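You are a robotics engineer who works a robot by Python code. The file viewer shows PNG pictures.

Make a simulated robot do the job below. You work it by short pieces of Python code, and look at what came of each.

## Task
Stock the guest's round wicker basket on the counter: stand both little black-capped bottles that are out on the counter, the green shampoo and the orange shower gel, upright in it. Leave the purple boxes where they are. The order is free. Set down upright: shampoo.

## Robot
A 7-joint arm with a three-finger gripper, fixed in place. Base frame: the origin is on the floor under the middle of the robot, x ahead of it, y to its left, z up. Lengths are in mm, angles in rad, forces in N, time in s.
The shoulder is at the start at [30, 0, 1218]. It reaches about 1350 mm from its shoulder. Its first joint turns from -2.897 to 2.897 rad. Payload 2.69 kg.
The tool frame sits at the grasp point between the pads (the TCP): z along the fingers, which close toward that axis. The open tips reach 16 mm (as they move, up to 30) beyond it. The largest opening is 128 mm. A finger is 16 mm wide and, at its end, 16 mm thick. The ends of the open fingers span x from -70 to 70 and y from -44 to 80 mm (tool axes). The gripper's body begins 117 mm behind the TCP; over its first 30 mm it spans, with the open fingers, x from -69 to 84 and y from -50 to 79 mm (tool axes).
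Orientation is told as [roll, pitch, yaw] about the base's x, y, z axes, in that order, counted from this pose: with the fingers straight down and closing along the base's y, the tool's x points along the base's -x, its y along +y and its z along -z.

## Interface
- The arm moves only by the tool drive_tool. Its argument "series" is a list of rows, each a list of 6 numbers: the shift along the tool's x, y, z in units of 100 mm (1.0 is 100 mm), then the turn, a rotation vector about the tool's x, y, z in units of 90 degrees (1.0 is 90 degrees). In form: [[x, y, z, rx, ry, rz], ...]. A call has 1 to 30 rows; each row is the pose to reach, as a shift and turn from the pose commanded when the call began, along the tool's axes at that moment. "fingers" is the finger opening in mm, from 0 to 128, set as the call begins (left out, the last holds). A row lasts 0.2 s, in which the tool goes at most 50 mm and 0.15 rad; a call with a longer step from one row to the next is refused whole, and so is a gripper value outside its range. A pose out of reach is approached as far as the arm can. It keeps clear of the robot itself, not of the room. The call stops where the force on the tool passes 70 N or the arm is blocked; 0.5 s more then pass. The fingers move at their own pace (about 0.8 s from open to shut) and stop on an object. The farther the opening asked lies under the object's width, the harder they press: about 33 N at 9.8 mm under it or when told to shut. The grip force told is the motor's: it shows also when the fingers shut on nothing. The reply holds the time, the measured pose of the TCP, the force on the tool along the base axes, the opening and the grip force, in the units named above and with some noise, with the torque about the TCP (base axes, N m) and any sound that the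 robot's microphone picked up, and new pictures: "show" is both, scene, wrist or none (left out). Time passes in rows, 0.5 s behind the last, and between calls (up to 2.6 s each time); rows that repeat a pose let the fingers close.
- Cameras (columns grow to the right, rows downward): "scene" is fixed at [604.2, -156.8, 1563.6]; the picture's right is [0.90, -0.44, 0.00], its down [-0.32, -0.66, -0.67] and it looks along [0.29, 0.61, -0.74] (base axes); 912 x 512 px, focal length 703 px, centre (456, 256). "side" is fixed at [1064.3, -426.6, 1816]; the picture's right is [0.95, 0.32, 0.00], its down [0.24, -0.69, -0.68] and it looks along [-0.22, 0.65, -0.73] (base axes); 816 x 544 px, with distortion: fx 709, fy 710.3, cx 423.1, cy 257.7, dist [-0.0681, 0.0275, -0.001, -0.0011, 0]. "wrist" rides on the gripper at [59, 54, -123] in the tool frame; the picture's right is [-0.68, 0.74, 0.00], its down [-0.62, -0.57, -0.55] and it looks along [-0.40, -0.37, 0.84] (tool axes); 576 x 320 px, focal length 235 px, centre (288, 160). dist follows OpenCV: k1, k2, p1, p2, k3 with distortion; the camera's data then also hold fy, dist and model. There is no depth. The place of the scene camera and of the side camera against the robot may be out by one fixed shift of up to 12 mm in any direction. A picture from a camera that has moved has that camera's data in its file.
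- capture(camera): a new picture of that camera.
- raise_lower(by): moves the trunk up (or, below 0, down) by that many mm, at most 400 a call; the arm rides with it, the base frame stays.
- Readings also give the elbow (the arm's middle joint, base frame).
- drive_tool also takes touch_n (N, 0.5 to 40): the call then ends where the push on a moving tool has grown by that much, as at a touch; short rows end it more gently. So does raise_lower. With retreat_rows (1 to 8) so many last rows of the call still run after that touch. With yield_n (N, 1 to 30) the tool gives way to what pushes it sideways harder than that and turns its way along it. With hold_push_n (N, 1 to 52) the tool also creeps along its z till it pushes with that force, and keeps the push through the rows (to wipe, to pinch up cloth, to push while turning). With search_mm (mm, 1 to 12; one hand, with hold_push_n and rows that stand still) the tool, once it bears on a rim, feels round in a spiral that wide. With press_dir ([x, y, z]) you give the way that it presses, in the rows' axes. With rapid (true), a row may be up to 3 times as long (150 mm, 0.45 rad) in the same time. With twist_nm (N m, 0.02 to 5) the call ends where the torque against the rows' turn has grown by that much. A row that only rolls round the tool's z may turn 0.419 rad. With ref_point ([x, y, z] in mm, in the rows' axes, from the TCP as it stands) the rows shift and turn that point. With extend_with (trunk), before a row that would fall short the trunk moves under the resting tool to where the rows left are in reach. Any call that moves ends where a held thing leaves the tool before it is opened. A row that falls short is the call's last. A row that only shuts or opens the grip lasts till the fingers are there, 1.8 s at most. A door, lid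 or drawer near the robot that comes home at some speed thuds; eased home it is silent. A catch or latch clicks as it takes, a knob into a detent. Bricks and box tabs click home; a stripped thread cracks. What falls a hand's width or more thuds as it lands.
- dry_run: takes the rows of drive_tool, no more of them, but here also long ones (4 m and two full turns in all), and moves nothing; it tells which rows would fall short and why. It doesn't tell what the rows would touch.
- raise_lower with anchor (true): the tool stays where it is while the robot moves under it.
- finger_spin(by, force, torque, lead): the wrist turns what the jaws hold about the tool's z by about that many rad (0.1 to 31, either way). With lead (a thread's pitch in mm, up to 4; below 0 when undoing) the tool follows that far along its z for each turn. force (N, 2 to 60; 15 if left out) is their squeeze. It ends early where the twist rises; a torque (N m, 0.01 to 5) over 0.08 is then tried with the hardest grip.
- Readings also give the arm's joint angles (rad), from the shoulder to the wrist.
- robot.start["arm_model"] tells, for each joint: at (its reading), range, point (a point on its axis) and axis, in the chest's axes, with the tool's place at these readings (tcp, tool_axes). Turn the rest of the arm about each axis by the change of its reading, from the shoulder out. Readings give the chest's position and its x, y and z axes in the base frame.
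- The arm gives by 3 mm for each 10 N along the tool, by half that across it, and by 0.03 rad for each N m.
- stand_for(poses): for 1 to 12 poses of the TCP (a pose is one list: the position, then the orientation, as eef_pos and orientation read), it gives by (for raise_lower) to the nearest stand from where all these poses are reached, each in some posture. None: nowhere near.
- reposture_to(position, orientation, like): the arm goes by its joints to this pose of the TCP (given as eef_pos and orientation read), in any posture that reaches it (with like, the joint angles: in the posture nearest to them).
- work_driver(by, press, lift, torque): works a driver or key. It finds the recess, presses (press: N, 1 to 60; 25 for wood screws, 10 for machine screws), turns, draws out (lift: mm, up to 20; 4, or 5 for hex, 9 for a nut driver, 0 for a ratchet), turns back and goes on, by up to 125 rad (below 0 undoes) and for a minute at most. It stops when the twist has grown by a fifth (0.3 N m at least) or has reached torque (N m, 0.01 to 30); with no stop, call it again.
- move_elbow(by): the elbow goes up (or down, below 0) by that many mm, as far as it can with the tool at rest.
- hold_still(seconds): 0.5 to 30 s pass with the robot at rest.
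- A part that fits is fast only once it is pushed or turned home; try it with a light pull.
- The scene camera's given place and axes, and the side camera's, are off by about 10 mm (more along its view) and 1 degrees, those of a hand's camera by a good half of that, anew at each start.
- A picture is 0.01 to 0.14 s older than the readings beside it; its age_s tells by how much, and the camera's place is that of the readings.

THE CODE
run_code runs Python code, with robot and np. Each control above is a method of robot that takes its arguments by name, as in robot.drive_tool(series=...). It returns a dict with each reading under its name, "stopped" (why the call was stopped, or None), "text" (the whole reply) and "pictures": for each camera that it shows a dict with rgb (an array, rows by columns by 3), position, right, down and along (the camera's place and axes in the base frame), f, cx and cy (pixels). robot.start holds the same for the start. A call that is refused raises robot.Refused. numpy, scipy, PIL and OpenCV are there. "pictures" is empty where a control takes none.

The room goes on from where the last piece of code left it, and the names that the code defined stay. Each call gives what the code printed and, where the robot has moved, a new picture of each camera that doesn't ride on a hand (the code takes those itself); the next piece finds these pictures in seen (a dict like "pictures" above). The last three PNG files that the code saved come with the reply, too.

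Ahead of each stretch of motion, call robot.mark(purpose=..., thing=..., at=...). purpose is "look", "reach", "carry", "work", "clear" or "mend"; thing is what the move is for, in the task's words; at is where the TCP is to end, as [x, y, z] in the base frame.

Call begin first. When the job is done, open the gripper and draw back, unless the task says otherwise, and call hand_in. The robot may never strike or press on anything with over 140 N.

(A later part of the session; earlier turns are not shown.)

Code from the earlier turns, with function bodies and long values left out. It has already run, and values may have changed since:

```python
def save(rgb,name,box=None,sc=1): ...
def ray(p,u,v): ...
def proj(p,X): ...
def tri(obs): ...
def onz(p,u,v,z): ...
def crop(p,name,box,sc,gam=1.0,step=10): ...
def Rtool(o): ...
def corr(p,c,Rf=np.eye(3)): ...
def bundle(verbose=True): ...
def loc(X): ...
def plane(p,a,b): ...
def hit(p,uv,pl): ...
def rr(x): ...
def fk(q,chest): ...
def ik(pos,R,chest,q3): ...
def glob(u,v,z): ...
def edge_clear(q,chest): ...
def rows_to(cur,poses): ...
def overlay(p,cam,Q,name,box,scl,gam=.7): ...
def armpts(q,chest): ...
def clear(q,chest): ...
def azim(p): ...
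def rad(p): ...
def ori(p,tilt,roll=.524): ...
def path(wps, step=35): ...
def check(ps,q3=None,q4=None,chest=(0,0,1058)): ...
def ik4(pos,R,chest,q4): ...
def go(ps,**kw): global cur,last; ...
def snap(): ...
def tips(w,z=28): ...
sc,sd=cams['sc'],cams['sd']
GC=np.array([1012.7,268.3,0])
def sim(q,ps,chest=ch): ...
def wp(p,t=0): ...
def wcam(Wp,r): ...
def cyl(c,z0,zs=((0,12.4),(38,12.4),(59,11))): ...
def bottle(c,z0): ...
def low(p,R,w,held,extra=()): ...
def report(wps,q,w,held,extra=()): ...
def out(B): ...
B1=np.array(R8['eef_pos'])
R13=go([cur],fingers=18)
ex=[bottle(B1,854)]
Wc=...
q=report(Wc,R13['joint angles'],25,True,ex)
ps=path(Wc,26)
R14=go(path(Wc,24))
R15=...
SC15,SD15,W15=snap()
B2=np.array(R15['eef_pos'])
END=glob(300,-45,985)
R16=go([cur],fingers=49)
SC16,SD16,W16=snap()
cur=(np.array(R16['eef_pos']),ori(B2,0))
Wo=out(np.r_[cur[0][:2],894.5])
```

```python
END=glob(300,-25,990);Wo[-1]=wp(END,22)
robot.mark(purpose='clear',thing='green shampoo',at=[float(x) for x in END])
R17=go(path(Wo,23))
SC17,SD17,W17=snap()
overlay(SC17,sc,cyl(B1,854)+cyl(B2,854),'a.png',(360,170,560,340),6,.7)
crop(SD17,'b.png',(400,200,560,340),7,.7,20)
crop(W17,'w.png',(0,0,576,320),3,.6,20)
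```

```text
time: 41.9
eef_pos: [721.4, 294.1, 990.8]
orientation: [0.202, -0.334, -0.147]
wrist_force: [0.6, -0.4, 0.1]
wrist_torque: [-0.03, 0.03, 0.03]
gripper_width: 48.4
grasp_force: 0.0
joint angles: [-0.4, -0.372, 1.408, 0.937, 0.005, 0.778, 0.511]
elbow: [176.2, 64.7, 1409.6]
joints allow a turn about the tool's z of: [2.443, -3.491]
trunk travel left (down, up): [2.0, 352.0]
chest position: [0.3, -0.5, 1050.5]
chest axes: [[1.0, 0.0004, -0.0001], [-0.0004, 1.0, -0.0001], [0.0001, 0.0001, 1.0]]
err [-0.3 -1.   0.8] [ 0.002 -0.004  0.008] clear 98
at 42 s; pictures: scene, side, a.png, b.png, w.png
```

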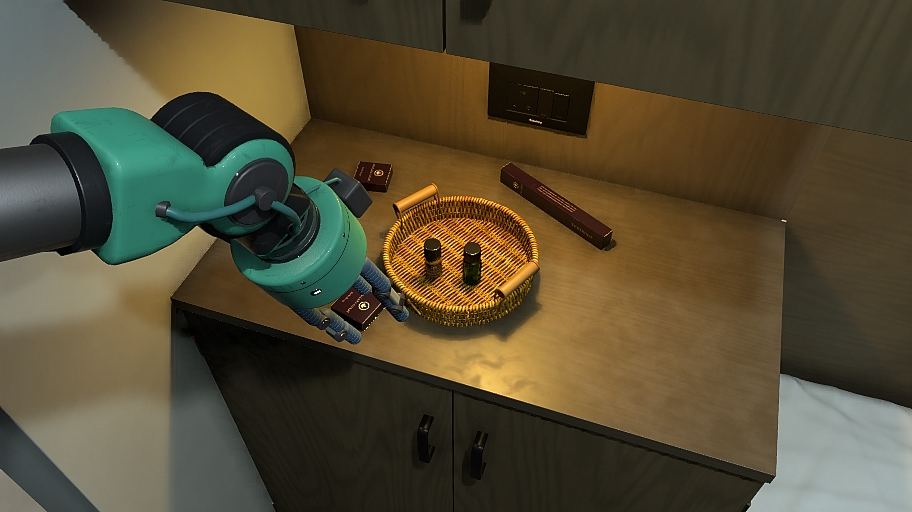

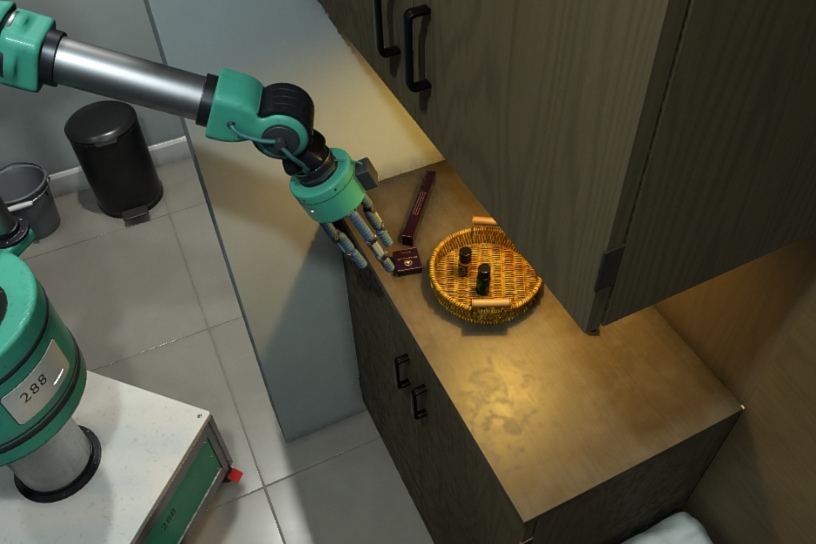

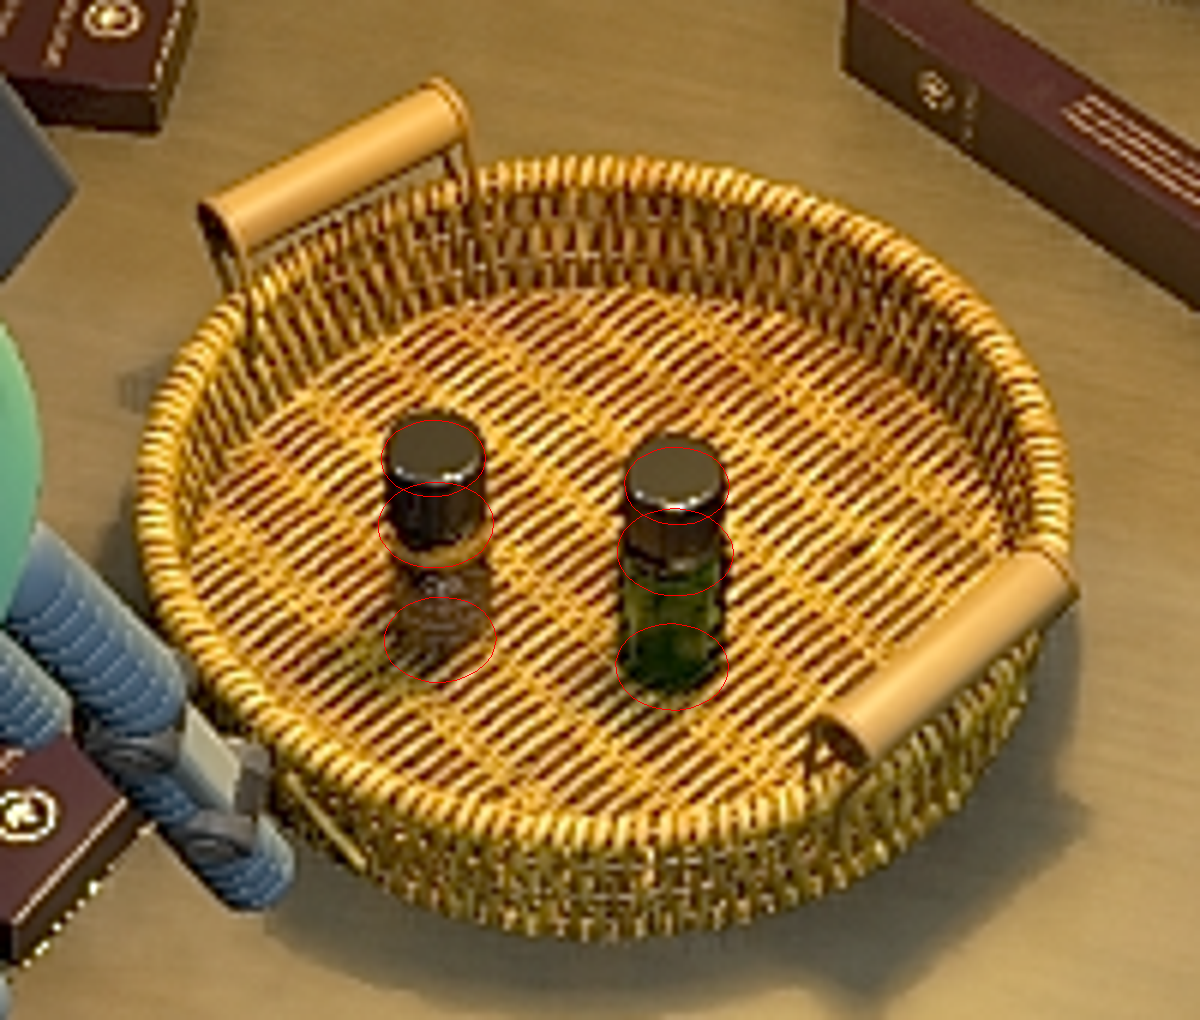

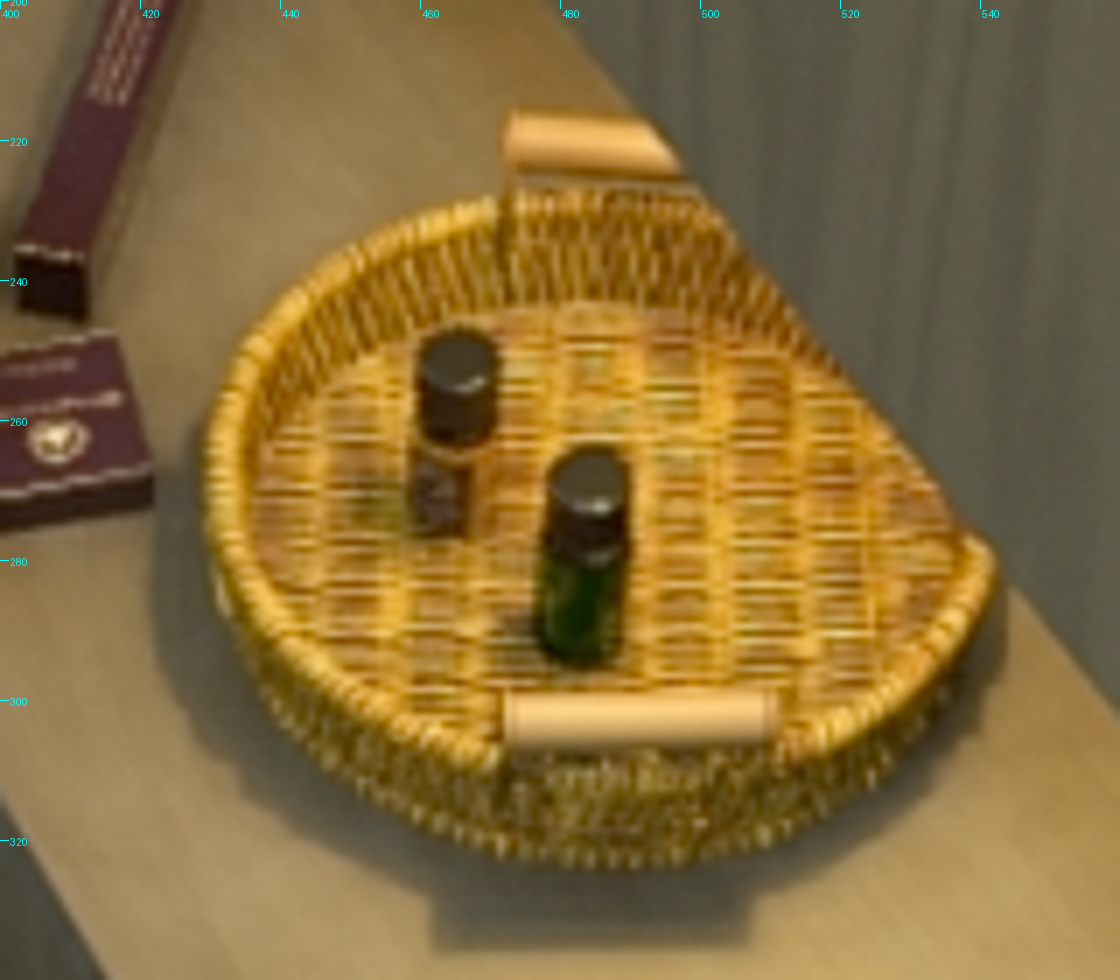

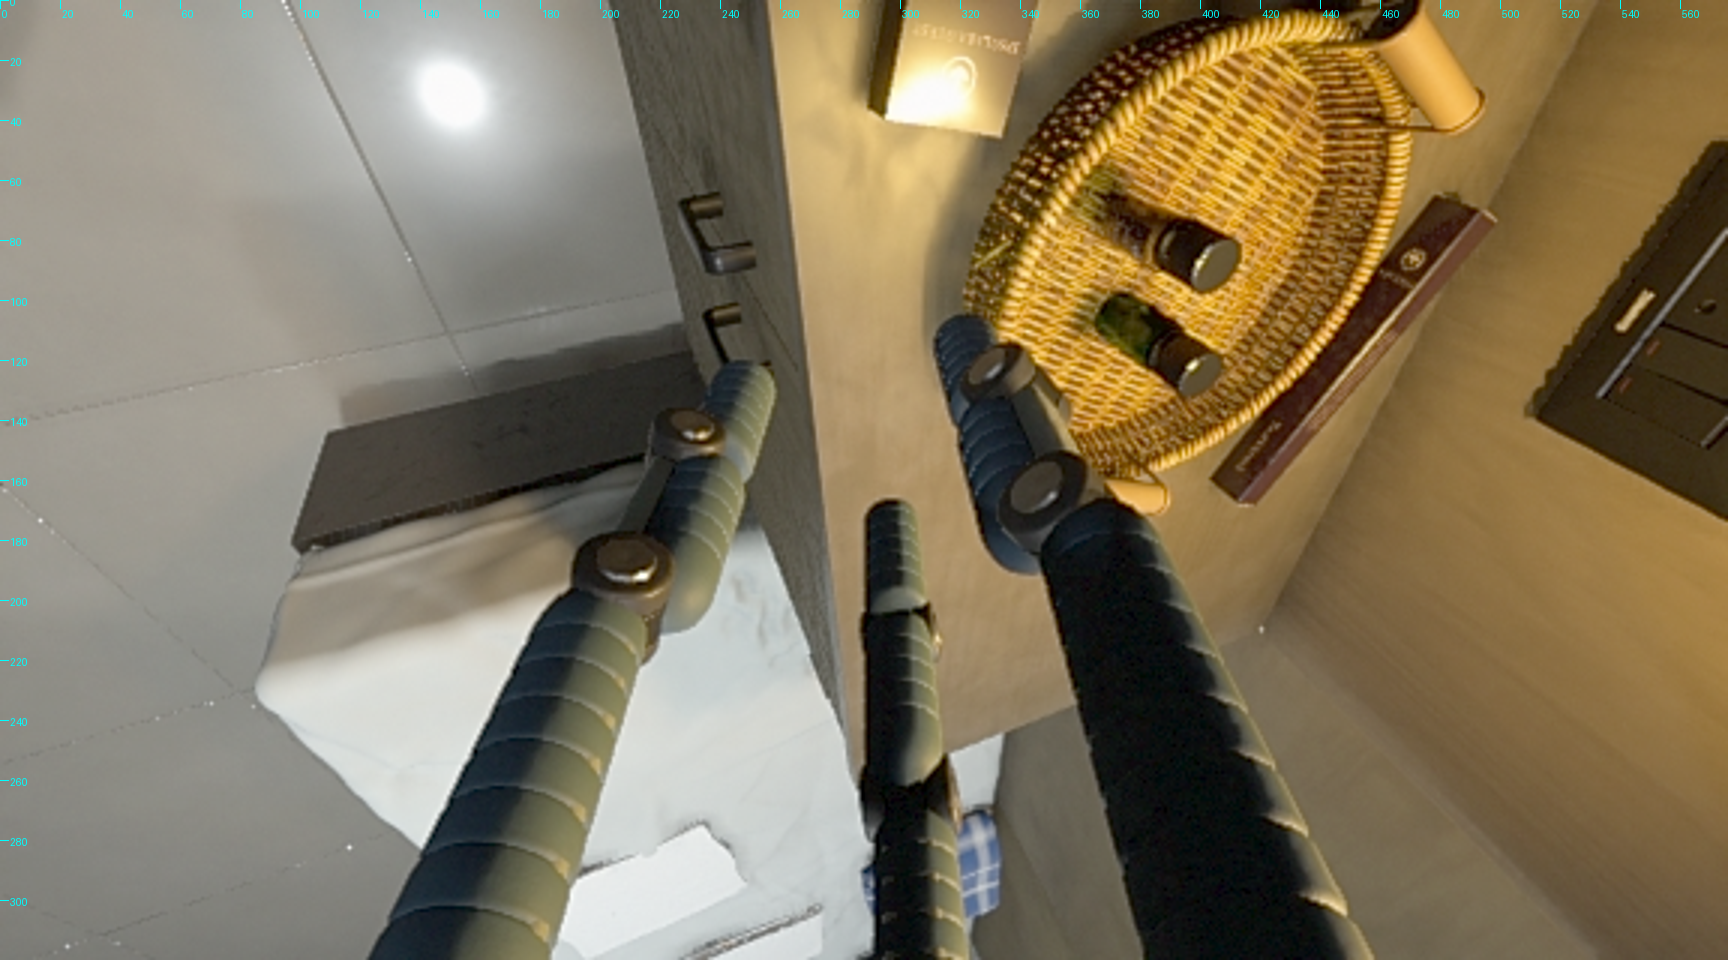

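Request:
hand_in()

```text
Handed in.
```

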